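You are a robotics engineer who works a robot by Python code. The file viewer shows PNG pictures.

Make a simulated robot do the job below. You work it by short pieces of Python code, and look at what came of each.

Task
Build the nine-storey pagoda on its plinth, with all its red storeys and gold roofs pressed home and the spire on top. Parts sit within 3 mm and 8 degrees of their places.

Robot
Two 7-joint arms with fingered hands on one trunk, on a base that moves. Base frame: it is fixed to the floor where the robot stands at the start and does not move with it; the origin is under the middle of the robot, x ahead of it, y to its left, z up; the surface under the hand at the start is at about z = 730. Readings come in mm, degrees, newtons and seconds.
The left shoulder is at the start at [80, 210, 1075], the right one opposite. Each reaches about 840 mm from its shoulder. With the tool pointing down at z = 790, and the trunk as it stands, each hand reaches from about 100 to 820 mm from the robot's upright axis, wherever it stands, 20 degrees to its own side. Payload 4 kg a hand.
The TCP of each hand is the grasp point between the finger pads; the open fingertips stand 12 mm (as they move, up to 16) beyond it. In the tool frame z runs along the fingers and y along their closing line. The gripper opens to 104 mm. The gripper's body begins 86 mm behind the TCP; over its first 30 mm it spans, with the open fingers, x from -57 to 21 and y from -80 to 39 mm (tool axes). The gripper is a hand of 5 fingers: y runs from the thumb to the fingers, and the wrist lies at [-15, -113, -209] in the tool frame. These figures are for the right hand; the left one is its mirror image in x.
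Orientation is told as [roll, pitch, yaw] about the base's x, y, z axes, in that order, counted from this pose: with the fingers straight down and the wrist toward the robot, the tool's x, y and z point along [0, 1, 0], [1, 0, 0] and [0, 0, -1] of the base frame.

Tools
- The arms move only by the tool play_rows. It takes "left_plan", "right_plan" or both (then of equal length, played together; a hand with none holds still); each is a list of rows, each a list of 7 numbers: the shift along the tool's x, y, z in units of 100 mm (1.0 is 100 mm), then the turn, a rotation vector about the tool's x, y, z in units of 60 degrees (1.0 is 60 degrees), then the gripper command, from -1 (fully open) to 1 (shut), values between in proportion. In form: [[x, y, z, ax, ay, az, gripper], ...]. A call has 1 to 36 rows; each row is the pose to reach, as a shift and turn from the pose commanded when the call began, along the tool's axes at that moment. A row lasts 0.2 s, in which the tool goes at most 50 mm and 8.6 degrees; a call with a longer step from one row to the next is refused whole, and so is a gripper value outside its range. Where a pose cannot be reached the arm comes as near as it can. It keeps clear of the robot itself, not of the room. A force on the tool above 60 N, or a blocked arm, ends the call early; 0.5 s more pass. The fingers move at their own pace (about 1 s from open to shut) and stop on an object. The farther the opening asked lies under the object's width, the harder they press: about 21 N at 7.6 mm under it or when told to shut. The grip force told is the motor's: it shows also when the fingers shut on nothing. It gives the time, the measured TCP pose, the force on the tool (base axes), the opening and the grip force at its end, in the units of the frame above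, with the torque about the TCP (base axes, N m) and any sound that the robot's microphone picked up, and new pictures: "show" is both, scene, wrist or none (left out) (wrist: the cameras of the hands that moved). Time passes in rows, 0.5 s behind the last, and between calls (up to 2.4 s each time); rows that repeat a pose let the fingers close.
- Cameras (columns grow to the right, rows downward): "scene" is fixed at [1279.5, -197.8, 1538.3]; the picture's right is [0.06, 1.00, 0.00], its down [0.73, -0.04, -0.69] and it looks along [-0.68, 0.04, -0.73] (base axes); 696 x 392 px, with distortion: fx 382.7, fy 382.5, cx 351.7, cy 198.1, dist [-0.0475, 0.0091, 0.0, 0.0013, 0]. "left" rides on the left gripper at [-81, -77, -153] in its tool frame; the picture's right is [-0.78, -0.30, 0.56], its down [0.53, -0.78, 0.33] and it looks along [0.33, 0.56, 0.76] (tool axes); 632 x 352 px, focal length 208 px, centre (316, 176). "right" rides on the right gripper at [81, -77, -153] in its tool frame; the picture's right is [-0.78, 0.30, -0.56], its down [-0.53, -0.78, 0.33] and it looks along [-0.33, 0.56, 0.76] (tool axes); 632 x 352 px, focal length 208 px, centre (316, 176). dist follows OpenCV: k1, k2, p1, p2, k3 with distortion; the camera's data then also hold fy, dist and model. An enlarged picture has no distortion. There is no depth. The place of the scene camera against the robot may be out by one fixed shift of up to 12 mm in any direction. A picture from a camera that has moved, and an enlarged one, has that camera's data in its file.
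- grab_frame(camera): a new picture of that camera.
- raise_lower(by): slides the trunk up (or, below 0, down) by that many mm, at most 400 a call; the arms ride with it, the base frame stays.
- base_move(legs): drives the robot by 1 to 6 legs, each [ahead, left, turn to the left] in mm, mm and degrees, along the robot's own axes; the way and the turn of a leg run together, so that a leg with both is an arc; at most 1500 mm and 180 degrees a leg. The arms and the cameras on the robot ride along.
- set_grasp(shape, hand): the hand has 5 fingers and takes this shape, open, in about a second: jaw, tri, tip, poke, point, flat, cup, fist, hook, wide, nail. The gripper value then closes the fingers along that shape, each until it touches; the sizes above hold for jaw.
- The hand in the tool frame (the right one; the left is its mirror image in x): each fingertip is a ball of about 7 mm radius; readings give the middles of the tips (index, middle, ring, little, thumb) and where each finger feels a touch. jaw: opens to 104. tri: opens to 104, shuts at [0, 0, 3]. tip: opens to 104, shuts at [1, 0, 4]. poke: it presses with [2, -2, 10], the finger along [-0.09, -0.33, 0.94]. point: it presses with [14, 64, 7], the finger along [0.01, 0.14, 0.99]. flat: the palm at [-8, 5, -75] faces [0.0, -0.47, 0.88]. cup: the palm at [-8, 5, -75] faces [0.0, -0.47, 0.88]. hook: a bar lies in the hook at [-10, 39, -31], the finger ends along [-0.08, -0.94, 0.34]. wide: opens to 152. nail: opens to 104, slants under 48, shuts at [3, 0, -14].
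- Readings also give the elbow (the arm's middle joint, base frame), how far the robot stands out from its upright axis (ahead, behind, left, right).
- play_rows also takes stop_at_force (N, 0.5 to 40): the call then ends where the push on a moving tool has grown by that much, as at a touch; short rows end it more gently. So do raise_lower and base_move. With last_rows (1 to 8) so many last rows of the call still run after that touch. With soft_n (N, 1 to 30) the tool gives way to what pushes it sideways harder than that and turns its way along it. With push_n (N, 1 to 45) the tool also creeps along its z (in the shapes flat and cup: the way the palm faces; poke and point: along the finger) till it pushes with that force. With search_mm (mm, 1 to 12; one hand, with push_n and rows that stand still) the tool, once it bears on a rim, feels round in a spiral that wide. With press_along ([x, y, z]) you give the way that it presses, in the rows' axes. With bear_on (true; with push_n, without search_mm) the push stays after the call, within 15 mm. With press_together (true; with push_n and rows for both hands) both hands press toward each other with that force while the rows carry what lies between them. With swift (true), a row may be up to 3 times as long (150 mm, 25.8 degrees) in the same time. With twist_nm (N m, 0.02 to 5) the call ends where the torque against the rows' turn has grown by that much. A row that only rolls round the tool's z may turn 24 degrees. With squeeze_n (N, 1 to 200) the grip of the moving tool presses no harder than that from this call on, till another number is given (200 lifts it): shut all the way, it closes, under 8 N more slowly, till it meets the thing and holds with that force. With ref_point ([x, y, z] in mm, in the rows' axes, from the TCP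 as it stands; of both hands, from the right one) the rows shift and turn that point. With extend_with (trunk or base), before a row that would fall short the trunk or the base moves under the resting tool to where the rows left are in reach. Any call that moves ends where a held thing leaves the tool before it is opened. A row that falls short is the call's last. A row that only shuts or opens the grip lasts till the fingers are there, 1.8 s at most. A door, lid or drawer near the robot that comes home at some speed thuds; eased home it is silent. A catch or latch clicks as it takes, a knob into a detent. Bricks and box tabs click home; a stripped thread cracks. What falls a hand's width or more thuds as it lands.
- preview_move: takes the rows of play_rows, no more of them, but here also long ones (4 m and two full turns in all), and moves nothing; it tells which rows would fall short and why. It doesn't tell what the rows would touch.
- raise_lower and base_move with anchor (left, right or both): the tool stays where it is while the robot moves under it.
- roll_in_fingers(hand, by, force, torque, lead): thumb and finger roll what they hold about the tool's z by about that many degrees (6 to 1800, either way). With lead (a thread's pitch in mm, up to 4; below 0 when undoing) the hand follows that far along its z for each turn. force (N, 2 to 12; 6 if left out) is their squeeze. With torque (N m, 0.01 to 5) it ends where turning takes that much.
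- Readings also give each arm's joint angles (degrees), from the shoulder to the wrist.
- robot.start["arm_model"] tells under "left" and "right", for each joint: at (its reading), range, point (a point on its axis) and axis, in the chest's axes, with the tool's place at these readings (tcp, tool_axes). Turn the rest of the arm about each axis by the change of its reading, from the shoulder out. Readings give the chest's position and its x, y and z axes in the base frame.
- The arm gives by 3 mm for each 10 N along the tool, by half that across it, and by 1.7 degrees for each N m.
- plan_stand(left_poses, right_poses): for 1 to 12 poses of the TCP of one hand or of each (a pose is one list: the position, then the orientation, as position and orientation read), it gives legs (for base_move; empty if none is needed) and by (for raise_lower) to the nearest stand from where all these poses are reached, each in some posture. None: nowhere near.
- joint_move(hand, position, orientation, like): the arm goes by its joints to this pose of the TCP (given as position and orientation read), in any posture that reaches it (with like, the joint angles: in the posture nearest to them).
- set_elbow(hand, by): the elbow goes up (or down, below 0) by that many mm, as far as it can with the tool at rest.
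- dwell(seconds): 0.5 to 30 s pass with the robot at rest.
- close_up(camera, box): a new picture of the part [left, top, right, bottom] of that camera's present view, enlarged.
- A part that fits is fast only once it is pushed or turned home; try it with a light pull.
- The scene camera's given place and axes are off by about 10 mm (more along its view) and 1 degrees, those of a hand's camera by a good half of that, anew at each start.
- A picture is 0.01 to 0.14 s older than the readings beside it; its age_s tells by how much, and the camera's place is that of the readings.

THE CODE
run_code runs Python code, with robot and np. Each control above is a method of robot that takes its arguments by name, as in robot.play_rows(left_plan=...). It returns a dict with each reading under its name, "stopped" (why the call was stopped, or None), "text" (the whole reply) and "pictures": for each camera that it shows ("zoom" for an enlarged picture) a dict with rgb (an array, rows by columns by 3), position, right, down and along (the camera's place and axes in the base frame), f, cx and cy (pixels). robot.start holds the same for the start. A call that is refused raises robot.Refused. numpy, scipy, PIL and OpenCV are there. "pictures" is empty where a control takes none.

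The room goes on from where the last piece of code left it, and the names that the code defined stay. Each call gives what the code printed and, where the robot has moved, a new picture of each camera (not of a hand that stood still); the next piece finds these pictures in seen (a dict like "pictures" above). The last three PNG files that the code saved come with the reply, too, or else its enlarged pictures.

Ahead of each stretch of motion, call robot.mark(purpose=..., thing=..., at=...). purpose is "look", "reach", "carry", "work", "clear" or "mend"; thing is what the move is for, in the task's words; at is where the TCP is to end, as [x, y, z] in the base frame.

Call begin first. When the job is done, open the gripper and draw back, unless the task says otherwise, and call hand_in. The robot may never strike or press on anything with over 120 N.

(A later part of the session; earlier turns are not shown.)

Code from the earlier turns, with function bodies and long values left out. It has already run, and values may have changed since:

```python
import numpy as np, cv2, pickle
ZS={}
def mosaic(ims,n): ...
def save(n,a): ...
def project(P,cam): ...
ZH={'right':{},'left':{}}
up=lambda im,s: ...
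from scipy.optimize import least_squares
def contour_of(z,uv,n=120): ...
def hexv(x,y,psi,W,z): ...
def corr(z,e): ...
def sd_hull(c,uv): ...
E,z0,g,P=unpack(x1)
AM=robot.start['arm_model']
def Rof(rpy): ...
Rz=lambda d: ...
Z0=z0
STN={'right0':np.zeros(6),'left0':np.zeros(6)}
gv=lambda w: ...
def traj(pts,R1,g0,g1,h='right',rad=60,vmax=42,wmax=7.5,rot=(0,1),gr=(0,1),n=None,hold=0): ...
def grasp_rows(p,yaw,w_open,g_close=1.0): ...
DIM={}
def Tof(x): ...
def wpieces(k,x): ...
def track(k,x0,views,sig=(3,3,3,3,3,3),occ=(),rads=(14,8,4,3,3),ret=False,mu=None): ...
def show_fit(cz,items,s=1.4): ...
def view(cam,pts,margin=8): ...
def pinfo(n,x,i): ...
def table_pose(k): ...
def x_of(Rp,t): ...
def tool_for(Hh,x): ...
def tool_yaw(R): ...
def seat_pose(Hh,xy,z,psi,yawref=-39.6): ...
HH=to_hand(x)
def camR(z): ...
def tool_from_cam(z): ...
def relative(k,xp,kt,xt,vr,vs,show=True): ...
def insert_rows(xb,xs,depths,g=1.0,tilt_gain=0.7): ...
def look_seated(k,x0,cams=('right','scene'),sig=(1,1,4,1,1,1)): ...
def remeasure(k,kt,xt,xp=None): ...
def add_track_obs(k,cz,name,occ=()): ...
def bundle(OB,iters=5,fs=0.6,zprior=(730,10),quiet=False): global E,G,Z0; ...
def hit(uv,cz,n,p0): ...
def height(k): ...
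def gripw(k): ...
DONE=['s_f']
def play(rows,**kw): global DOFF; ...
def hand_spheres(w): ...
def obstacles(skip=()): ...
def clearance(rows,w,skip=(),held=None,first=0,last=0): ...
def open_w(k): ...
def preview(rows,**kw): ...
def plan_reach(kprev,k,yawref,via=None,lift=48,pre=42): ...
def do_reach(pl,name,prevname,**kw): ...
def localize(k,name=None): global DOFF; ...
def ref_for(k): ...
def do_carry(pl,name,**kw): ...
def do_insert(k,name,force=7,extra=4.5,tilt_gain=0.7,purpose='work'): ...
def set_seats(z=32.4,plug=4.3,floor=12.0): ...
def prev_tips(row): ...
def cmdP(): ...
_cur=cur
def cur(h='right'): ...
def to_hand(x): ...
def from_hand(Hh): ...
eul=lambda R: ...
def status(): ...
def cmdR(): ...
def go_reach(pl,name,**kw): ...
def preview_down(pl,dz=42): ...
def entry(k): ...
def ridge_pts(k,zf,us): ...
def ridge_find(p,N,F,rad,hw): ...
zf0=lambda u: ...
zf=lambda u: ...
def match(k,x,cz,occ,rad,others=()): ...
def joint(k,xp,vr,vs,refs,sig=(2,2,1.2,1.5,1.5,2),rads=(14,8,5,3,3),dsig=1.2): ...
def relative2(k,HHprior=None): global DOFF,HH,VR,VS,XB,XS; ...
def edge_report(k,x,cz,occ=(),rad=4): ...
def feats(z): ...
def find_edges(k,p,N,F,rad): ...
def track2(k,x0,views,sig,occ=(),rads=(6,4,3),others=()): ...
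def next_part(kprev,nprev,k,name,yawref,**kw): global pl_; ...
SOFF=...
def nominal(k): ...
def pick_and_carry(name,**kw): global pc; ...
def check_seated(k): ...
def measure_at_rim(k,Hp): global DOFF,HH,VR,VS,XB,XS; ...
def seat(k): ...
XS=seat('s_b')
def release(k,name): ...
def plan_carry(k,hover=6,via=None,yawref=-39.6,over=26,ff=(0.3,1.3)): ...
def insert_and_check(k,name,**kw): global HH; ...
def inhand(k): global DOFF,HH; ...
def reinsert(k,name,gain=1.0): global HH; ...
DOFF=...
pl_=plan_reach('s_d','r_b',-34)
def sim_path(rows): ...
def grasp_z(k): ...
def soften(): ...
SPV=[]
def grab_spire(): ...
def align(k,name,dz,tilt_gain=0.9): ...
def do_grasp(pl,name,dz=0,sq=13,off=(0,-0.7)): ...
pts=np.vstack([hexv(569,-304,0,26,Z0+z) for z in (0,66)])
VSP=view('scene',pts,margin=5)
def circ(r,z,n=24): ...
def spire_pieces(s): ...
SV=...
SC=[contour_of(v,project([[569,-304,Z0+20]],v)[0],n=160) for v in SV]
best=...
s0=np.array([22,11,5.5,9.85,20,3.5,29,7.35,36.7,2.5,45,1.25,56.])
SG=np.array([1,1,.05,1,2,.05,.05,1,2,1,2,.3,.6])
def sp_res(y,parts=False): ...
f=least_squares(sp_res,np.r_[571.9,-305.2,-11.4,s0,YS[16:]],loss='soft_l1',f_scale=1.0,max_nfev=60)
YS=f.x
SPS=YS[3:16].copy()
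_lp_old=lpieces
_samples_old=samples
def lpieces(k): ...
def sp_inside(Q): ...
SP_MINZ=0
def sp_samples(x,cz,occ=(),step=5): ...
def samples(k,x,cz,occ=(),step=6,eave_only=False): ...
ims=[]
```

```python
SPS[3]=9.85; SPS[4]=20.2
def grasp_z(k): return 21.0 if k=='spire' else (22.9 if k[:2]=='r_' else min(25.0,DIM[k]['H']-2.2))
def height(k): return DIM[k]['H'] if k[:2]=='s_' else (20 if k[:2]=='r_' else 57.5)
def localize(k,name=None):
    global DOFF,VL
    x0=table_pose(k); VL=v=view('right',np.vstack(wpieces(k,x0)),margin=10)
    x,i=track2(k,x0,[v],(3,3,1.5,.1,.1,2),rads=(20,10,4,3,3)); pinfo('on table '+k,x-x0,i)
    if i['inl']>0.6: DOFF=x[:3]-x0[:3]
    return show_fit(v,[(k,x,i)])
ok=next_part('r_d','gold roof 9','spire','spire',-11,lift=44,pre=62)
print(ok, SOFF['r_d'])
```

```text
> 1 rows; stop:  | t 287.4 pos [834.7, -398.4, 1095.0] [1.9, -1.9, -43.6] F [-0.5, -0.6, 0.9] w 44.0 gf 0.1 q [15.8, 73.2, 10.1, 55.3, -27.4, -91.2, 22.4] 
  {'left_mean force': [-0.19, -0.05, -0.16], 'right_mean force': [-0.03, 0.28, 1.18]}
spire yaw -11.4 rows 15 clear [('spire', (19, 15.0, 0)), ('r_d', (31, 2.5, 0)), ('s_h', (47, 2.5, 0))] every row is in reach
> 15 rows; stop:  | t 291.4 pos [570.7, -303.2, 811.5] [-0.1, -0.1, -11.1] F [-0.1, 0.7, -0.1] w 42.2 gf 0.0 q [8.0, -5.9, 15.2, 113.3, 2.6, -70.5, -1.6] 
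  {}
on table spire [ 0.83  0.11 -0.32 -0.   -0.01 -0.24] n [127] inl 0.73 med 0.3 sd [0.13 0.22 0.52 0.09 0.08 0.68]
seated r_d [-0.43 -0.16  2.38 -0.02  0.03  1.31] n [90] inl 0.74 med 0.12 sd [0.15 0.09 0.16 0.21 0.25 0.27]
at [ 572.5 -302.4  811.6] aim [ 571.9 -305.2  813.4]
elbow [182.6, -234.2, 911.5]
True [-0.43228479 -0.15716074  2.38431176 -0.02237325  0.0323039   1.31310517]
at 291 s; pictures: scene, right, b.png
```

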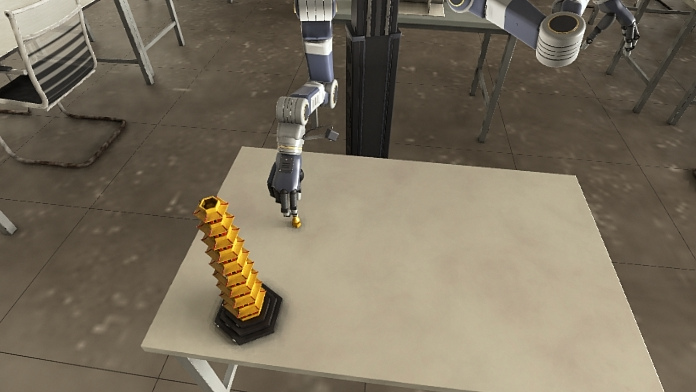

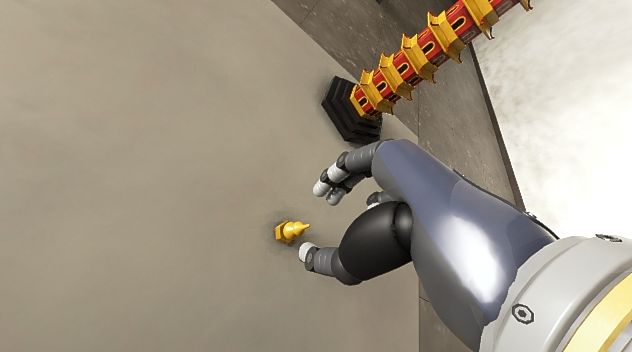

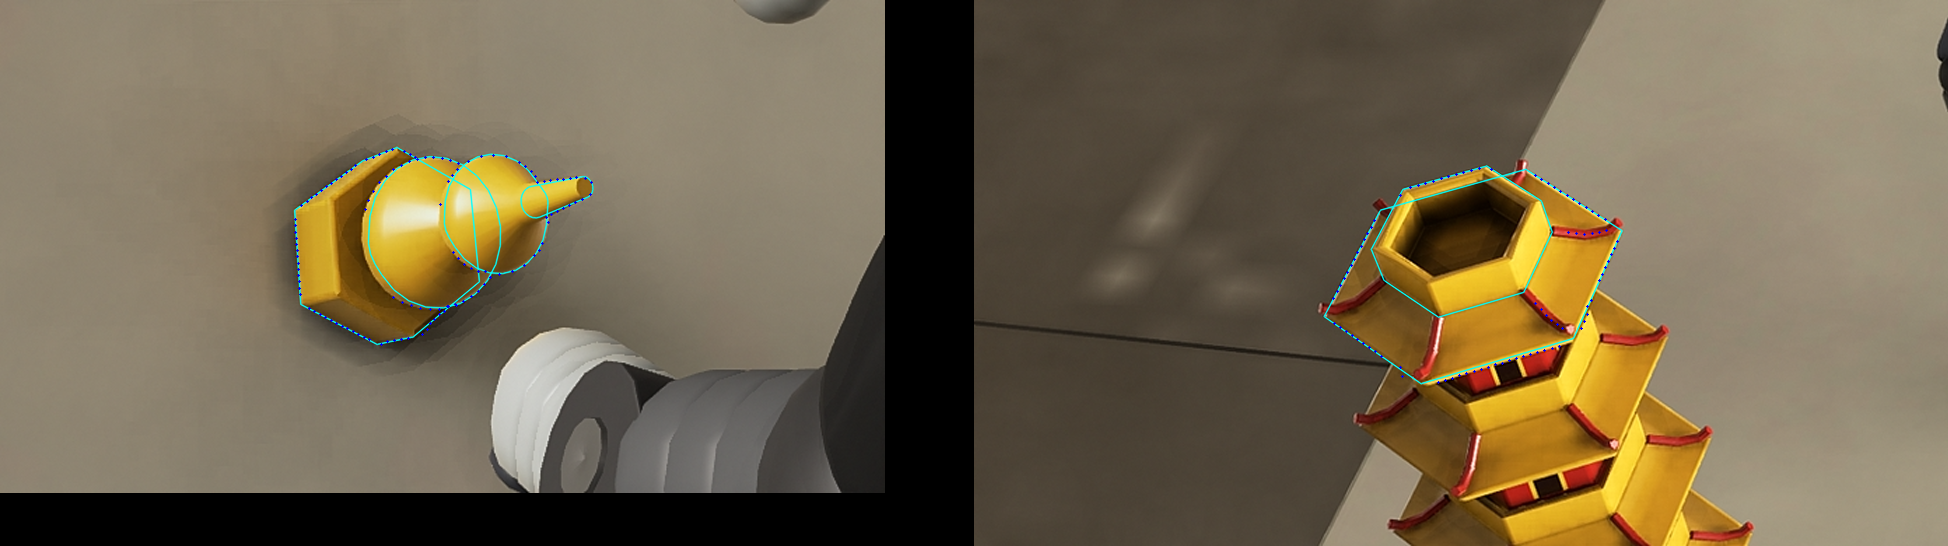

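```python
def refine_profile():
    global SPS
    D=[]
    for v in (VL,SPV[0],SV[4],SV[5],VSP):
        x,i=track2('spire',table_pose('spire'),[v],(2,2,1,.1,.1,2),rads=(6,4,4)); _,X,N,Q,W=i['M'][0]
        j=np.where(X[:,2]<11.2,0,np.where(X[:,2]<29,1,np.where(X[:,2]<SPS[10],2,3))); D.append((v,x,j,Q))
    idx=[1,3,4,7,8,9,11,12]
    def res(y):
        s=SPS.copy(); s[idx]=y[:8]; L=spire_pieces(s); L[1]=np.vstack([circ(s[2],s[1],72),circ(s[3],s[4],72),circ(s[5],s[6],72)]); L[2]=np.vstack([circ(s[5],s[6],72),circ(s[7],s[8],72),circ(s[9],s[10],72)]); out=[]
        for n,(v,x,j,Q) in enumerate(D):
            x=x.copy(); x[:3]+=y[8+3*n:11+3*n]; R,t=Tof(x)
            for m in range(4):
                if (j==m).any(): out.append(sd_hull(Q[j==m],project(L[m]@R.T+t,v)))
        return np.concatenate(out+[y[8:]/1.0,(y[:8]-SPS[idx])/1.0])
    f=least_squares(res,np.r_[SPS[idx],np.zeros(15)],loss='soft_l1',f_scale=.5,max_nfev=30); SPS[idx]=f.x[:8]; print(SPS.round(2))
refine_profile(); refine_profile()
save('b.png',localize('spire'))
GH=gv(9); _play0=play
def play(rows,**kw): return _play0([list(a[:6])+[GH if a[6]>0.999 else a[6]] for a in rows],**kw)
k='spire'; Rg=Rof([0,0,pl_['yw']]); p,_=cur(); tg=np.r_[P[k][:2],Z0+grasp_z(k)]-Rg@[0.3,0.6,0]; tg[:2]=p[:2]+0.82*(tg[:2]-p[:2])
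rows=traj([tg],Rg,gv(open_w(k)),gv(open_w(k)),vmax=18); rows+=[rows[-1][:6]+[1.0]]*2
robot.mark(purpose='reach',thing='spire',at=[float(a) for a in tg])
r=play(rows,squeeze_n=200); print('  tips',[r['right_fingertips'][j] for j in (0,1,4)])
def inhand_sp():
    global HH,DOFF,VR,VS
    x0=table_pose('spire'); pts=np.vstack(wpieces('spire',x0)); VR=view('right',pts,10); VS=view('scene',pts,10)
    xh,ih=track2('spire',x0,[VR],(3,3,1.,3,3,3),rads=(20,10,4,3,3)); pinfo('hand ',xh-x0,ih)
    DOFF=np.zeros(3); HH=to_hand(xh); print('in hand',HH[1].round(2))
    save('a.png',mosaic([show_fit(VR,[('spire',xh,ih)]),show_fit(VS,[('spire',x0,None)])],2))
inhand_sp()
```

```text
[21.99 11.44  5.5   9.98 19.12  3.5  29.    7.46 36.14  2.36 45.77  1.19 57.3 ]
[21.99 11.44  5.5  10.06 19.01  3.5  29.    7.48 36.1   2.37 45.77  1.21 57.32]
on table spire [ 0.96 -0.1  -0.92 -0.01 -0.01 -0.1 ] n [139] inl 0.76 med 0.25 sd [0.13 0.23 0.54 0.09 0.07 0.68]
> 8 rows; stop:  | t 294.4 pos [567.7, -306.5, 753.8] [-0.1, -0.1, -11.1] F [1.0, -0.6, 0.4] w 13.1 gf 12.3 q [8.1, -9.7, 14.9, 104.6, 3.6, -58.1, -1.9] 
  {'left_mean force': [-0.22, -0.22, -0.07], 'right_mean force': [-0.09, -0.03, 0.26], 'right_touch': [[5.9, 9.1, 3.3], [-4.2, 10.4, 8.2], None, None, [-0.4, -8.9, 1.0]]}
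  tips [[9.1, 12.0, 4.3], [-8.9, 12.9, 3.8], [0.0, -14.6, 1.9]]
hand  [-3.57 -0.48  0.82  3.37  8.84  1.51] n [99] inl 0.83 med 0.1 sd [0.21 0.32 0.74 0.51 0.36 0.59]
in hand [ 0.92 -1.86 21.79]
at 294 s; pictures: scene, right, b.png, a.png
```

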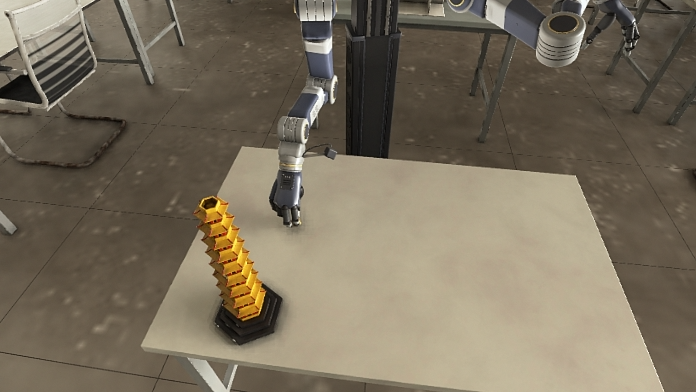

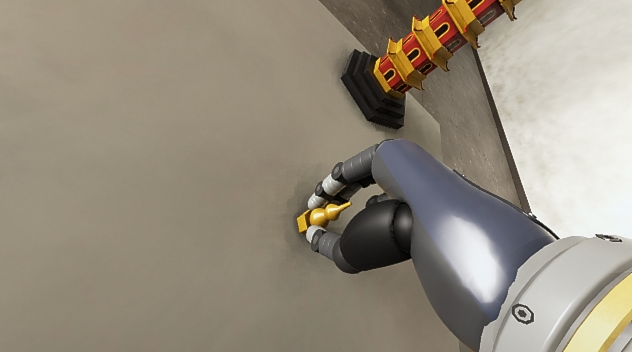

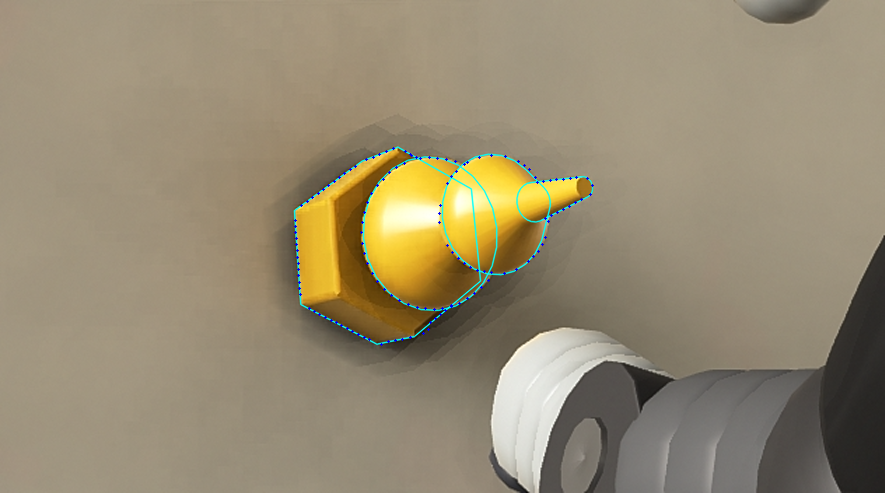

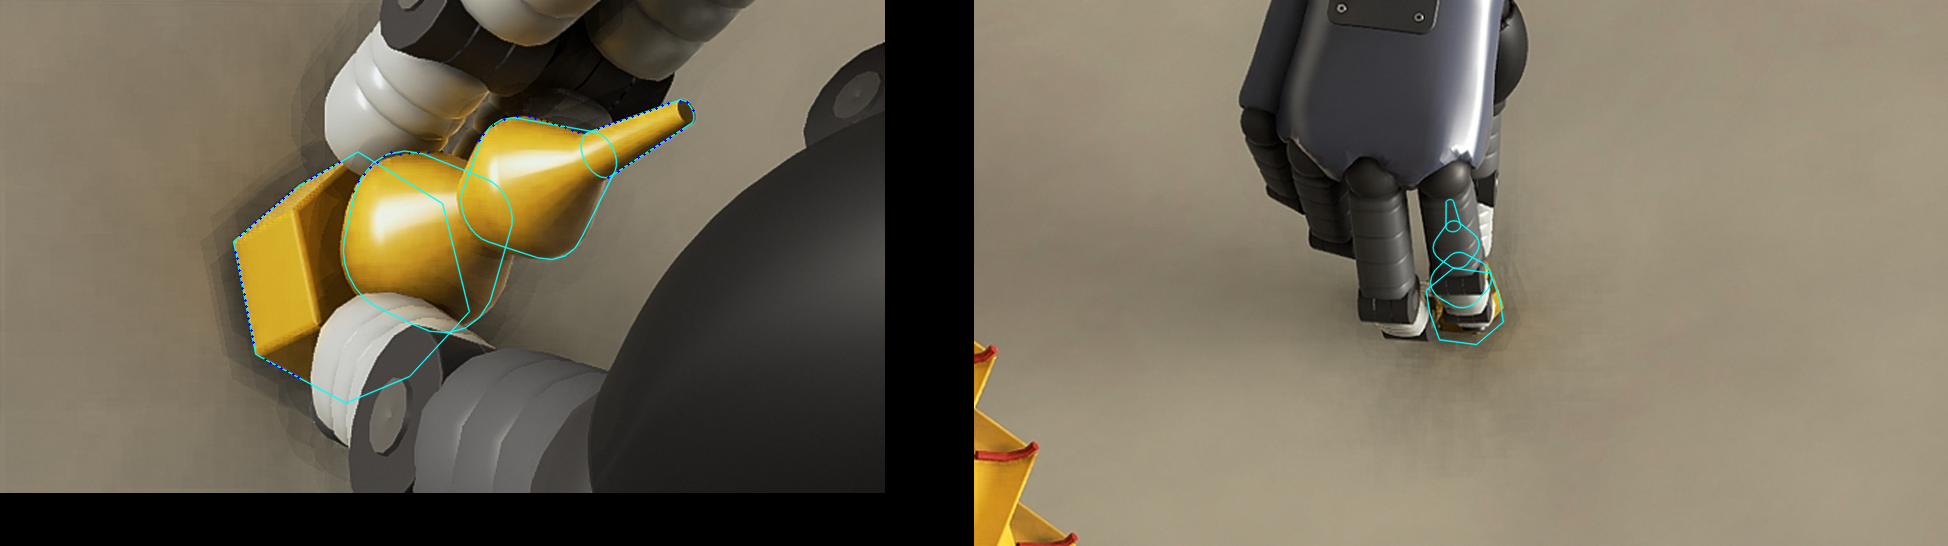

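```python
def sp_hand(sig=(2,2,1.,4,4,4),rads=(20,10,4,3,3),name='a.png'):
    global HH,VR
    x0=from_hand(HH); VR=view('right',np.vstack(wpieces('spire',x0)),10); VR['position']=VR['position']-DOFF
    xh,ih=track2('spire',x0,[VR],sig,rads=rads); pinfo('change',xh-x0,ih); HH=to_hand(xh)
    print('pose',xh.round(2),'in hand',HH[1].round(2),'axis in tool',np.degrees(np.arcsin(HH[0][:2,2])).round(2))
    return show_fit(VR,[('spire',xh,ih)])
im1=sp_hand()
p,R=cur(); rows=traj([p+[0,0,14]],R,1,1,n=3)
robot.mark(purpose='carry',thing='spire',at=[float(a) for a in p+[0,0,14]])
r=play(rows); print([r['right_fingertips'][j] for j in (0,1,4)])
im2=sp_hand(); save('a.png',mosaic([im1,im2],2))
```

```text
change [-0.06  0.08  0.13  0.07  0.07  0.01] n [100] inl 0.81 med 0.09 sd [0.21 0.32 0.75 0.48 0.33 0.59]
pose [ 568.26 -305.59  731.39    3.44    8.92   -9.86] in hand [ 0.99 -1.94 21.66] axis in tool [-1.72  9.58]
> 3 rows; stop:  | t 295.5 pos [569.0, -306.2, 766.4] [-0.1, -0.1, -11.1] F [0.8, 0.0, 0.0] w 12.4 gf 10.2 q [8.2, -9.1, 15.0, 106.7, 3.5, -60.8, -1.9] 
  {'right_touch': [[5.5, 8.3, 2.7], [-6.5, 8.1, 4.3], None, None, [-0.7, -8.8, 1.4]]}
[[9.1, 12.0, 4.3], [-8.9, 11.3, 2.5], [0.5, -15.1, 2.9]]
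change [ 0.21 -0.05 -0.35 -1.24 -2.16 -0.48] n [108] inl 0.77 med 0.09 sd [0.2  0.3  0.69 0.39 0.26 0.61]
pose [ 568.16 -305.44  745.33    2.12    6.8   -10.38] in hand [ 0.98 -1.73 22.02] axis in tool [-0.93  7.22]
at 295 s; pictures: scene, right, a.png
```

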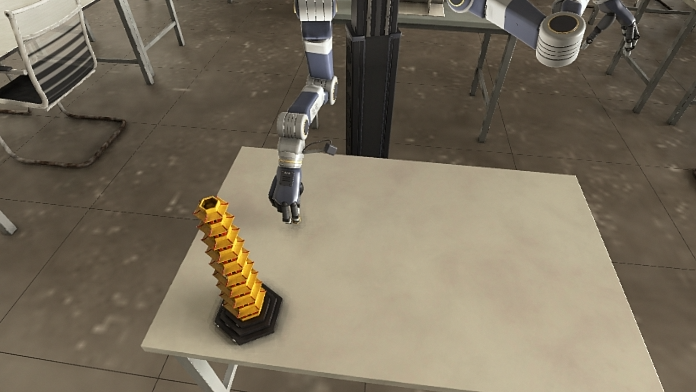

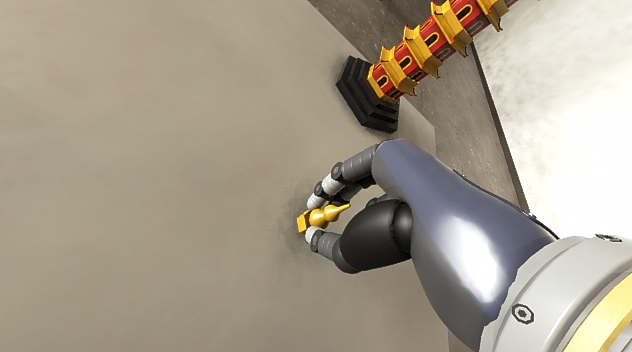

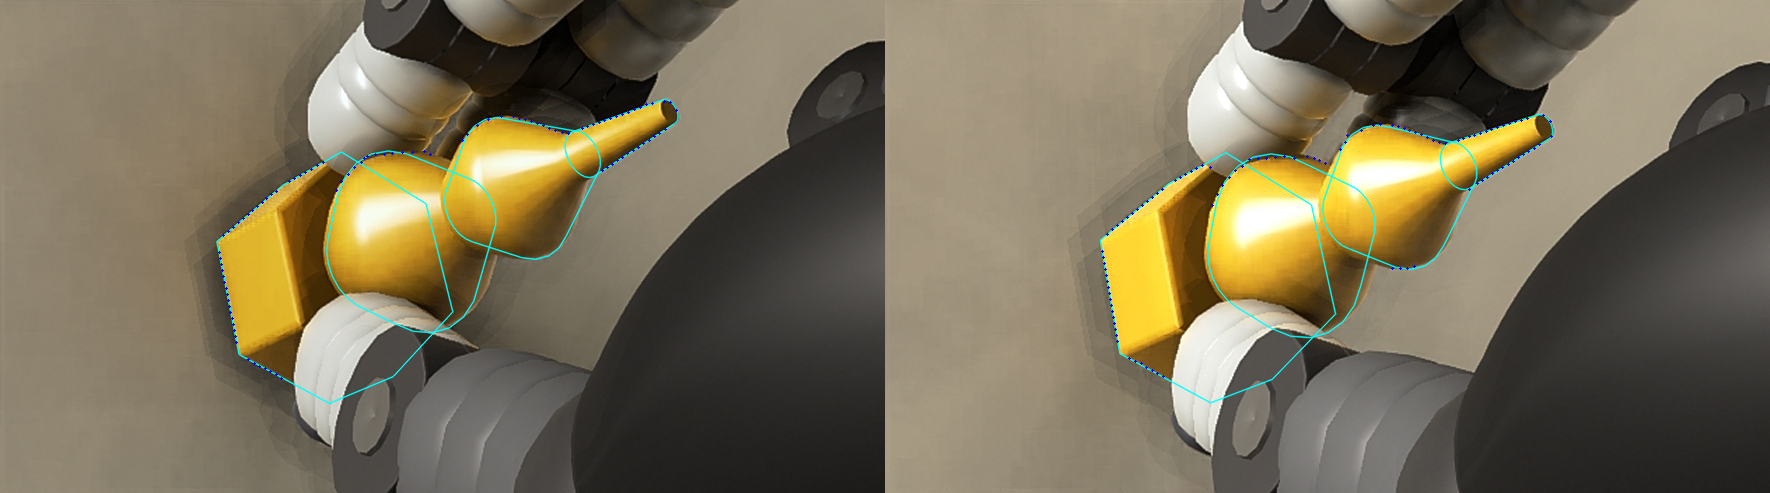

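```python
def entry(k): return 4.5 if k[:2]=='r_' else (8.9 if k=='spire' else 8.0)
pc=plan_carry('spire',hover=6.5,ff=(-0.3,-0.2),over=36)
p0,Rs=cur()
print(np.array([p0+Rs@np.array(a[:3])*100 for a in pc['rows']]).round(0)); print(seat('spire'))
if pc['ok']:
    robot.mark(purpose='carry',thing='spire',at=[float(a) for a in pc['ph']])
    r=play(pc['rows']); save('b.png',sp_hand()); relative2('spire')
```

```text
spire rows 17 clear [('r_d', (44, 14.5, 15)), ('s_h', (59, 14.5, 15)), ('r_h', (76, 14.5, 26))] every row is in reach
[[ 570. -307.  778.]
 [ 570. -307.  800.]
 [ 570. -307.  836.]
 [ 570. -307.  877.]
 [ 570. -307.  918.]
 [ 570. -307.  960.]
 [ 577. -309. 1000.]
 [ 598. -316. 1035.]
 [ 627. -326. 1063.]
 [ 655. -336. 1091.]
 [ 685. -346. 1118.]
 [ 717. -357. 1141.]
 [ 754. -369. 1156.]
 [ 792. -383. 1160.]
 [ 825. -394. 1155.]
 [ 831. -396. 1134.]
 [ 831. -396. 1124.]]
[ 832.97393521 -396.07537815 1086.51655682    0.            0.           21.76622237]
> 17 rows; stop:  | t 299.8 pos [832.1, -395.5, 1122.4] [-0.9, -7.3, -39.1] F [-0.8, -0.8, 0.0] w 12.1 gf 9.2 q [11.5, 73.6, 15.1, 60.1, -33.9, -89.1, 14.3] 
  {'right_touch': [[6.2, 7.7, 3.0], [-5.8, 7.6, 3.7], None, None, [-0.1, -9.1, 1.5]]}
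change [ 0.61  0.52  0.04  2.75 -1.5  -0.75] n [112] inl 0.72 med 0.2 sd [0.1  0.41 0.66 0.6  0.09 0.65]
pose [ 835.29 -394.86 1101.49    2.7    -1.46  -39.11] in hand [ 1.77 -1.58 21.98] axis in tool [-4.01  7.78]
   [('spire', 'h', 88, 0.7, 0.33), ('r_h', 'h', 60, 0.78, 0.66), ('r_d', 'h', 71, 0.8, 0.31), ('spire', 's', 62, 0.74, 0.21), ('r_h', 's', 42, 0.88, 0.22), ('r_d', 's', 74, 0.7, 0.17)]
REL [ 1.22  1.43 14.55] sd [0.08 0.11 0.13] tilt [ 2.58 -1.46] yaw -1.01 | in-hand change [ 0.01  0.07  0.1  -0.12 -0.   -0.13] d [ 1.1  -0.14  0.52 -0.04 -0.02]
at 300 s; pictures: scene, right, b.png, a.png
```

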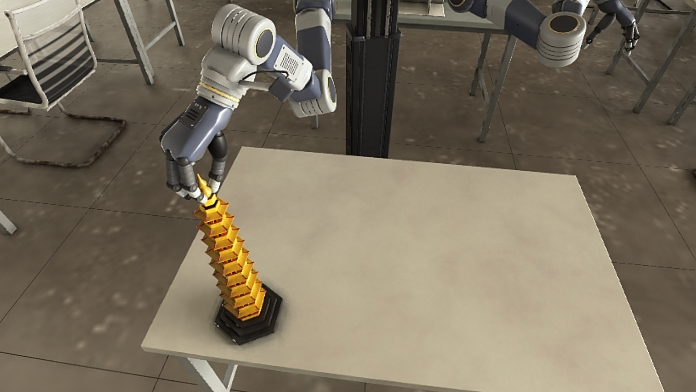

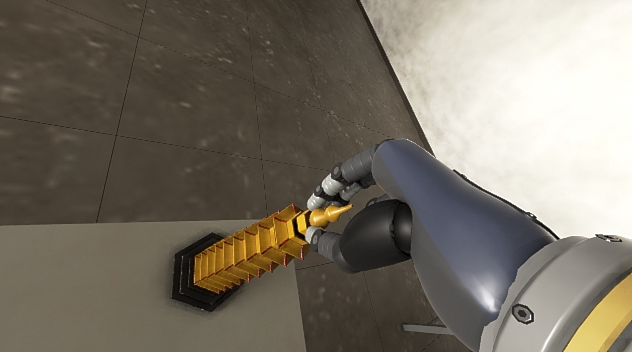

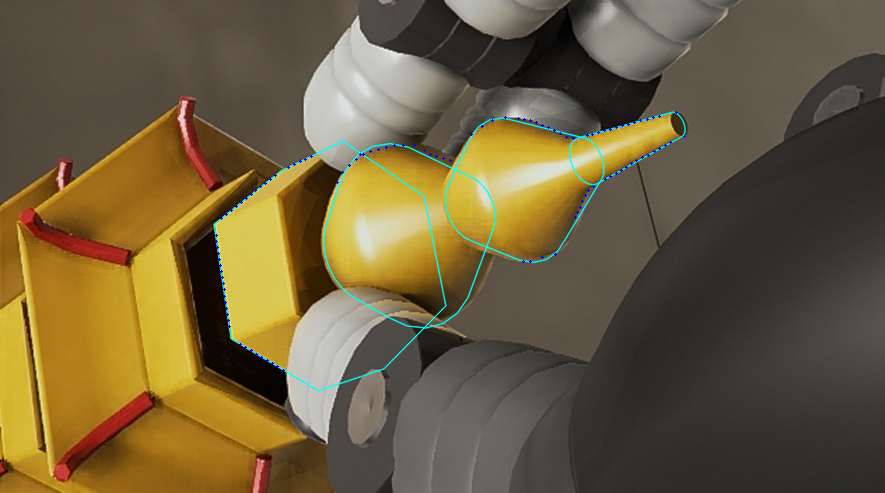

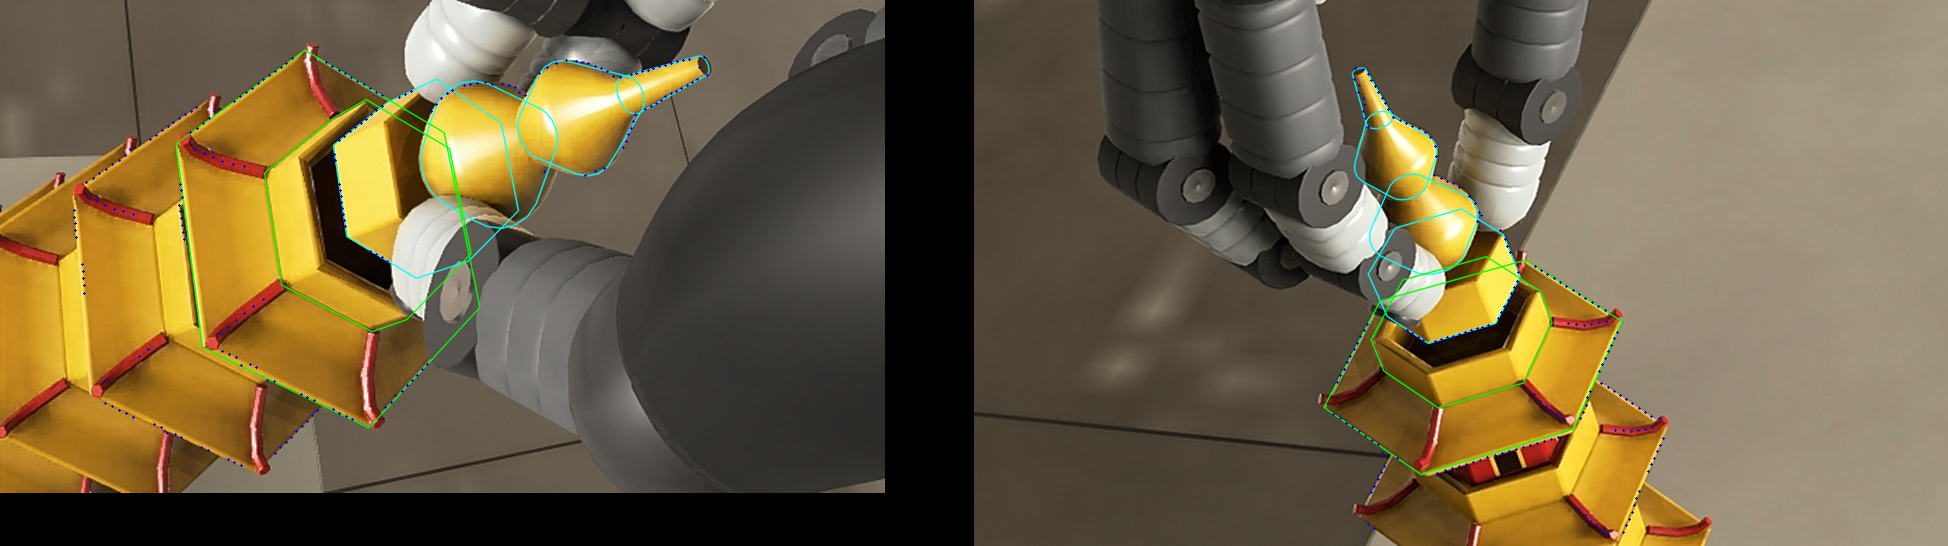

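```python
soften(); align('spire','spire',3.3)
```

```text
> 3 rows; stop:  | t 300.7 pos [831.3, -396.6, 1118.8] [-3.5, -7.8, -38.0] F [-0.2, -0.2, 0.4] w 12.2 gf 8.7 q [11.5, 72.8, 14.0, 60.4, -34.5, -88.9, 12.9] 
  {'right_touch': [[6.1, 7.7, 3.0], [-6.2, 8.2, 4.9], None, None, [0.3, -9.4, 2.0]]}
   [('spire', 'h', 78, 0.69, 0.4), ('r_h', 'h', 76, 0.88, 0.74), ('r_d', 'h', 75, 0.85, 0.2), ('spire', 's', 62, 0.74, 0.19), ('r_h', 's', 42, 0.88, 0.21), ('r_d', 's', 74, 0.69, 0.16)]
REL [-1.25 -0.51 11.28] sd [0.08 0.12 0.13] tilt [ 0.22 -0.99] yaw 0.74 | in-hand change [-0.2   0.22  0.08  0.04 -0.62  0.86] d [-0.14  0.18  0.55 -0.04 -0.02]
   [('spire', 'h', 78, 0.69, 0.37), ('r_h', 'h', 76, 0.88, 0.74), ('r_d', 'h', 75, 0.87, 0.22), ('spire', 's', 62, 0.74, 0.2), ('r_h', 's', 42, 0.88, 0.2), ('r_d', 's', 74, 0.69, 0.13)]
REL [-1.25 -0.5  11.3 ] sd [0.08 0.12 0.13] tilt [ 0.22 -1.  ] yaw 0.94 | in-hand change [-0.    0.03  0.05  0.01 -0.01  0.2 ] d [-0.14  0.21  0.59 -0.04 -0.02]
at 301 s; pictures: scene, right, a.png
```

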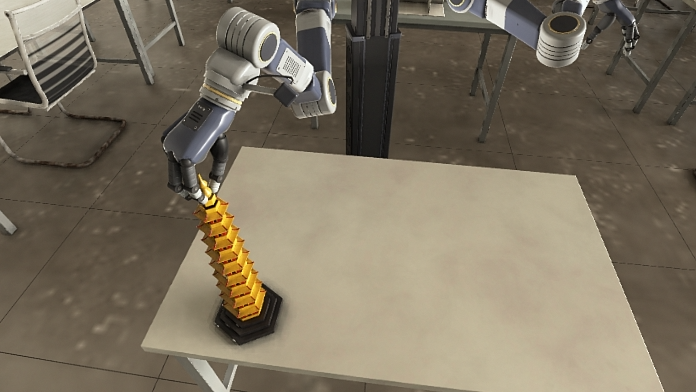

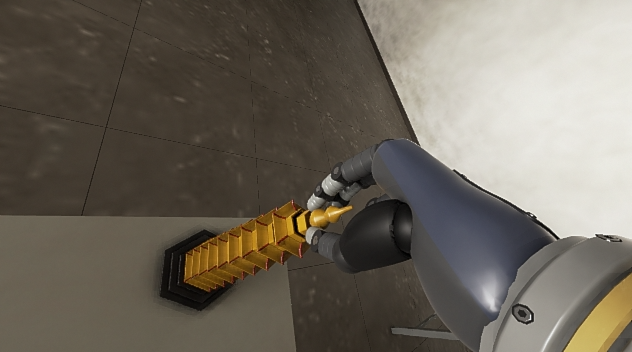

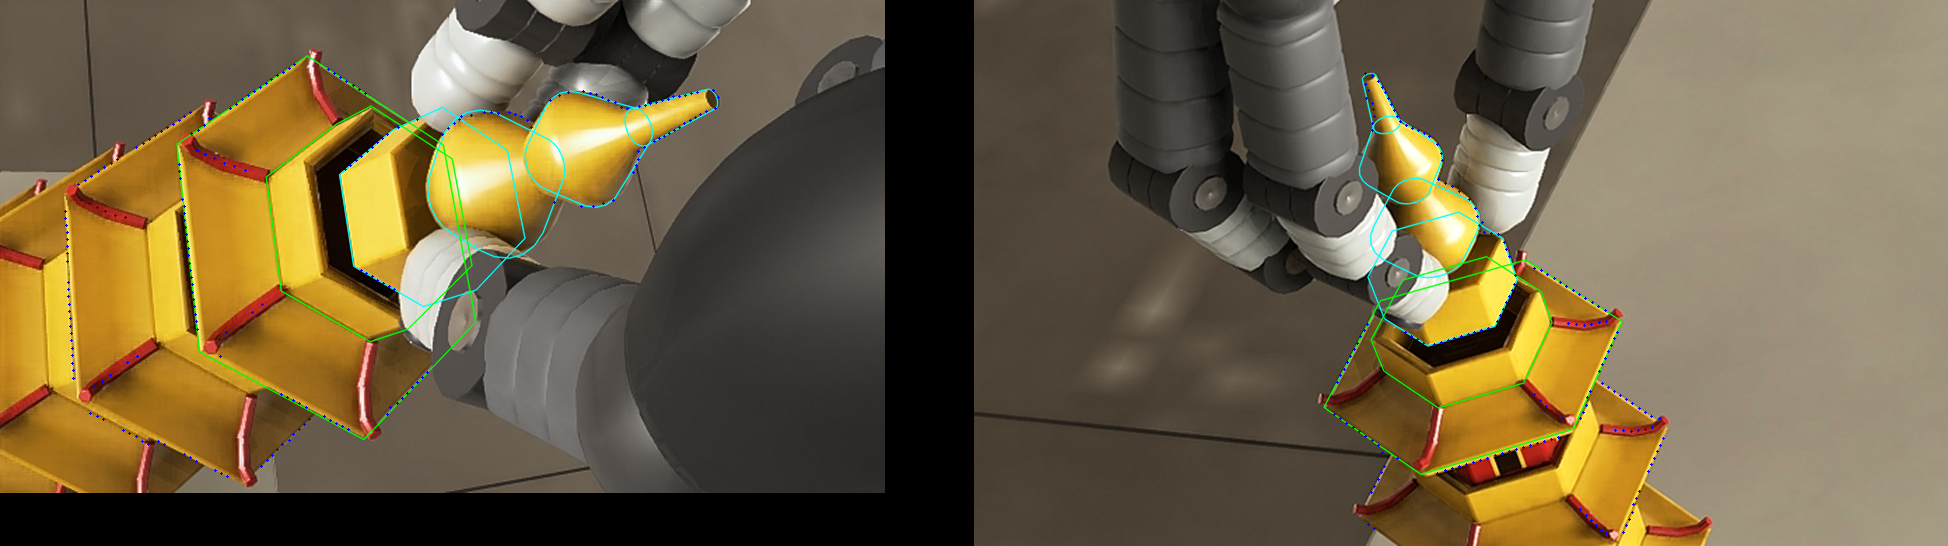

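```python
print(status())
xb=XB.copy(); xb[:2]=XS[:2]+(XB-XS)[:2]*0.68
gap=XB[2]-XS[2]; ds=[0.4,1.0,1.8,3.2,4.8,6.4,gap-3.5]
rows,pe=insert_rows(xb,XS,ds,tilt_gain=0.6)
robot.mark(purpose='work',thing='spire',at=[float(a) for a in pe])
r=play(rows,stop_at_force=3)
SP_MINZ=0 if r['stopped'] else 7
relative2('spire'); print(status())
```

```text
cmd [ 830.15 -397.   1119.05] [ -3.58  -7.68 -37.72] | seen [ 830.52 -396.31 1119.64] [ -3.59  -7.89 -37.98]
None
> 7 rows; stop:  | t 302.6 pos [831.6, -396.8, 1111.5] [-3.8, -7.5, -38.4] F [-0.5, -0.3, -0.4] w 12.2 gf 8.6 q [11.4, 72.3, 13.9, 59.8, -34.9, -88.6, 13.7] 
  {'right_touch': [[6.0, 8.2, 3.3], [-6.1, 7.9, 4.9], None, None, [0.5, -9.4, 1.6]]}
   [('spire', 'h', 57, 0.67, 0.46), ('r_h', 'h', 74, 0.55, 0.47), ('r_d', 'h', 76, 0.86, 0.3), ('spire', 's', 35, 0.57, 0.83), ('r_h', 's', 46, 0.65, 0.7), ('r_d', 's', 71, 0.66, 0.45)]
REL [-0.19 -0.47  3.35] sd [0.24 0.27 0.19] tilt [ 0.27 -0.48] yaw 0.52 | in-hand change [-0.01 -0.26  0.09  0.   -0.03  0.03] d [-0.25 -1.22 -0.67  0.03  0.28]
cmd [ 831.2  -396.65 1111.2 ] [ -4.07  -7.27 -38.6 ] | seen [ 831.8  -396.03 1111.6 ] [ -3.89  -7.42 -38.38]
None
at 303 s; pictures: scene, right, a.png
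```

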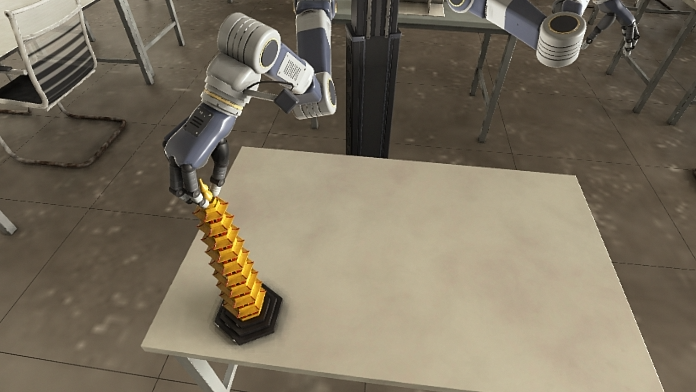

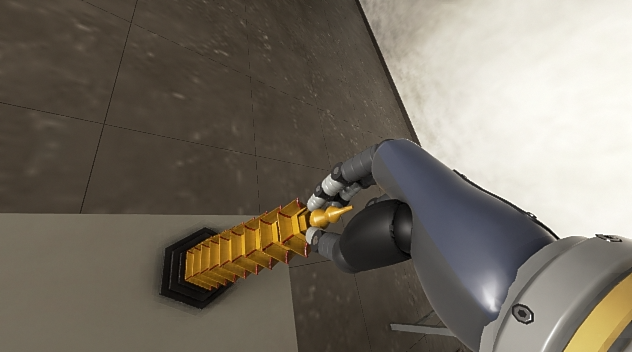

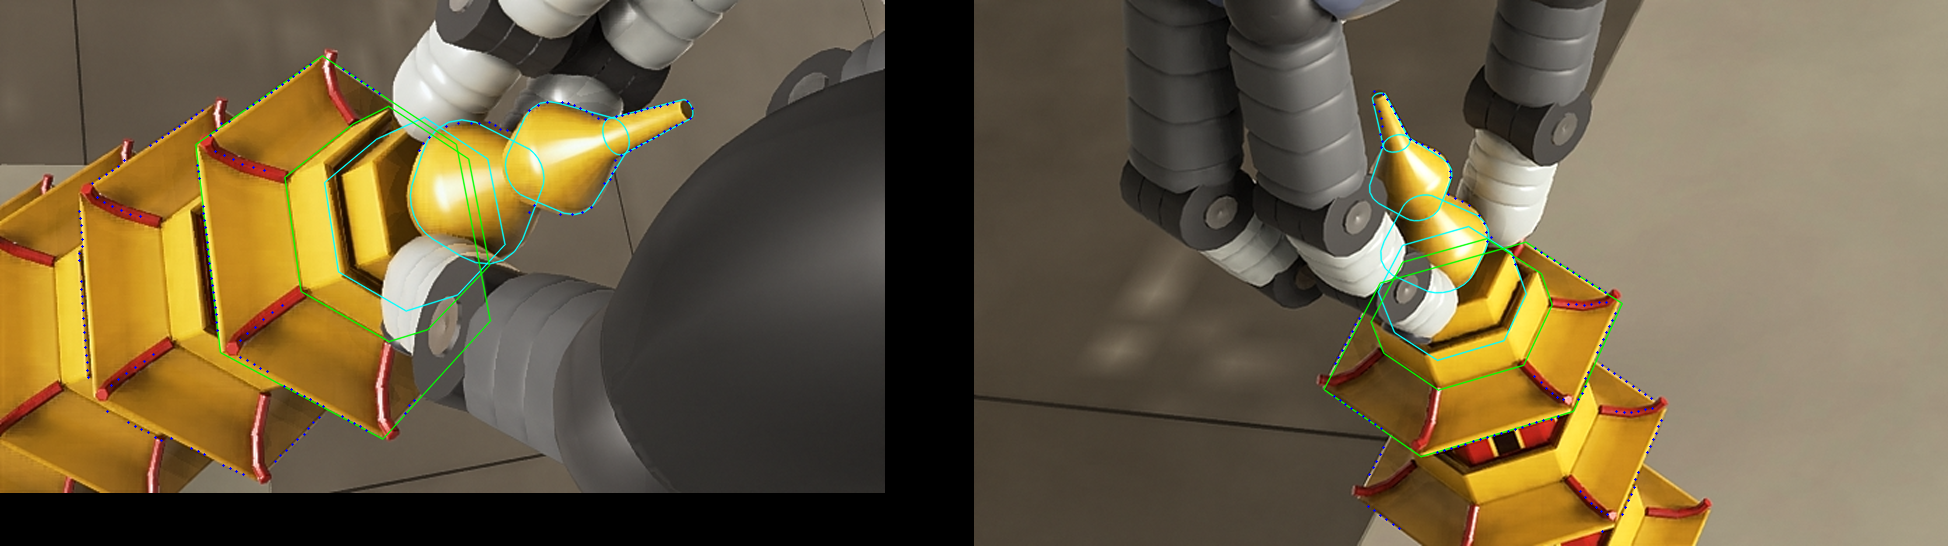

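```python
xb=XB.copy(); xb[:2]=XS[:2]+(XB-XS)[:2]*0.3; xb[5]=XS[5]
rows,pe=insert_rows(xb,XS,[1.5,3,4.5,6,7.5,9,10.5],tilt_gain=0.0)
robot.mark(purpose='work',thing='spire',at=[float(a) for a in pe+[0,0,7]])
r=play(rows,stop_at_force=9); print('HEARD',r.get('heard'))
SP_MINZ=10; relative2('spire'); print(status())
```

```text
> 7 rows; stop: stopped in row 7 (right hand): the force on the tool changed by as much as was asked; the  | t 304.9 pos [832.7, -396.6, 1106.2] [-3.8, -7.5, -38.4] F [-0.2, 0.8, 3.0] w 12.3 gf 8.9 q [11.4, 71.7, 13.9, 59.8, -34.8, -88.1, 14.0] 
  {'right_touch': [[6.3, 8.1, 3.5], [-6.3, 7.7, 5.5], None, None, [-0.2, -10.0, 2.1]], 'heard': 'snap'}
HEARD snap
   [('spire', 'h', 59, 0.58, 0.54), ('r_h', 'h', 73, 0.67, 0.38), ('r_d', 'h', 67, 0.75, 0.34), ('spire', 's', 33, 0.61, 0.67), ('r_h', 's', 52, 0.81, 0.42), ('r_d', 's', 70, 0.63, 0.82)]
REL [ 0.34  0.1  -0.18] sd [0.26 0.35 0.19] tilt [ 0.45 -0.28] yaw 0.43 | in-hand change [-0.09  0.4   0.28  0.29  0.16 -0.05] d [ 0.13 -0.1   0.67  0.14  0.19]
cmd [ 831.3 -396.4 1105.9] [ -4.06  -7.28 -38.61] | seen [ 832.43 -395.82 1107.8 ] [ -4.    -7.46 -38.42]
None
at 305 s; pictures: scene, right, a.png
```

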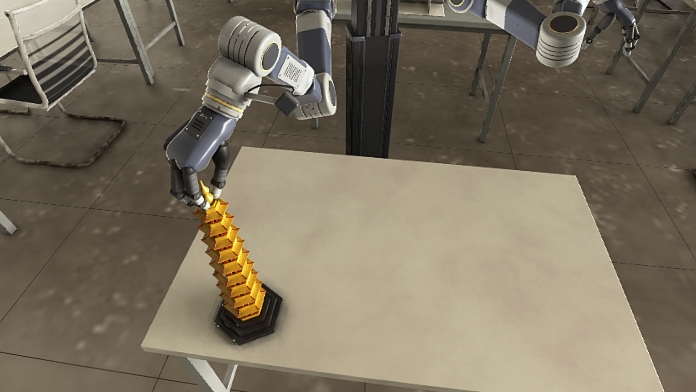

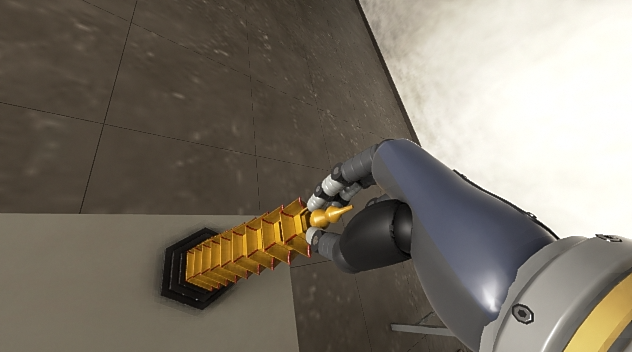

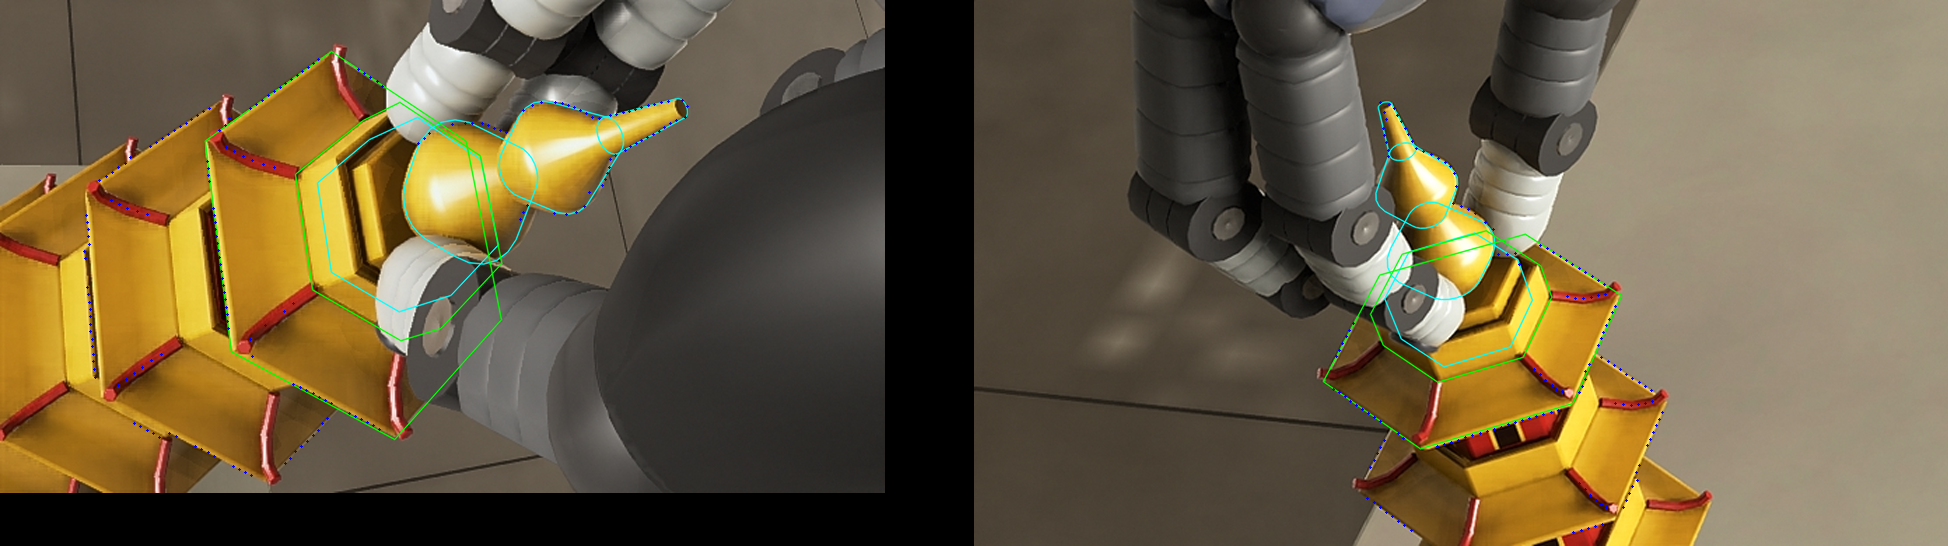

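```python
o=XB-nominal('spire'); o[5]=(o[5]+30)%60-30; o[3:5]=0; SOFF['spire']=o; DONE.append('spire')
robot.mark(purpose='clear',thing='spire',at=[float(a) for a in _cur()[0]])
r=play([[0,0,0,0,0,0,gv(52)]])
p,R=cur(); end=np.array([580,-170,1090.])
rows=traj([p+[0,0,62],p+[-85,75,66],end],Rof([0,0,-25]),gv(52),-1,rad=[16,80],rot=(0.3,1),gr=(0.45,0.9),vmax=36)
c=clearance(rows,52,first=2); t=preview(rows); print(c,t)
print(np.array([p+R@np.array(a[:3])*100 for a in rows]).round(0))
if t.startswith('every row') and c[0][1][0]>=9 and r['right_grip_width']>45:
    robot.mark(purpose='clear',thing='pagoda',at=[float(a) for a in end]); r=play(rows)
else: print('NOT GOING')
```

```text
> 1 rows; stop:  | t 306.7 pos [831.5, -397.8, 1106.5] [-3.8, -7.2, -38.4] F [-0.7, 0.4, -0.2] w 52.4 gf 0.0 q [11.4, 71.6, 13.9, 59.9, -34.8, -88.1, 14.0] 
  {'left_mean force': [-0.04, 0.1, 0.12], 'right_mean force': [-0.06, 0.0, 1.04]}
[('spire', (10, 2.0, 1)), ('r_d', (29, 2.0, 1)), ('s_h', (44, 2.0, 1))] every row is in reach
[[ 833. -397. 1115.]
 [ 833. -397. 1133.]
 [ 832. -396. 1162.]
 [ 809. -376. 1170.]
 [ 784. -354. 1171.]
 [ 760. -332. 1169.]
 [ 735. -310. 1163.]
 [ 711. -288. 1154.]
 [ 688. -267. 1143.]
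 [ 665. -246. 1132.]
 [ 642. -225. 1120.]
 [ 618. -205. 1109.]
 [ 599. -187. 1099.]
 [ 586. -175. 1093.]
 [ 580. -170. 1090.]]
> 15 rows; stop:  | t 310.2 pos [577.1, -169.0, 1088.6] [-0.2, -0.1, -25.0] F [0.3, 0.2, -0.5] w 94.4 gf 0.0 q [-51.5, 62.6, 41.7, 119.0, -72.0, -107.1, -10.1] 
  {}
at 311 s; pictures: scene, right
```

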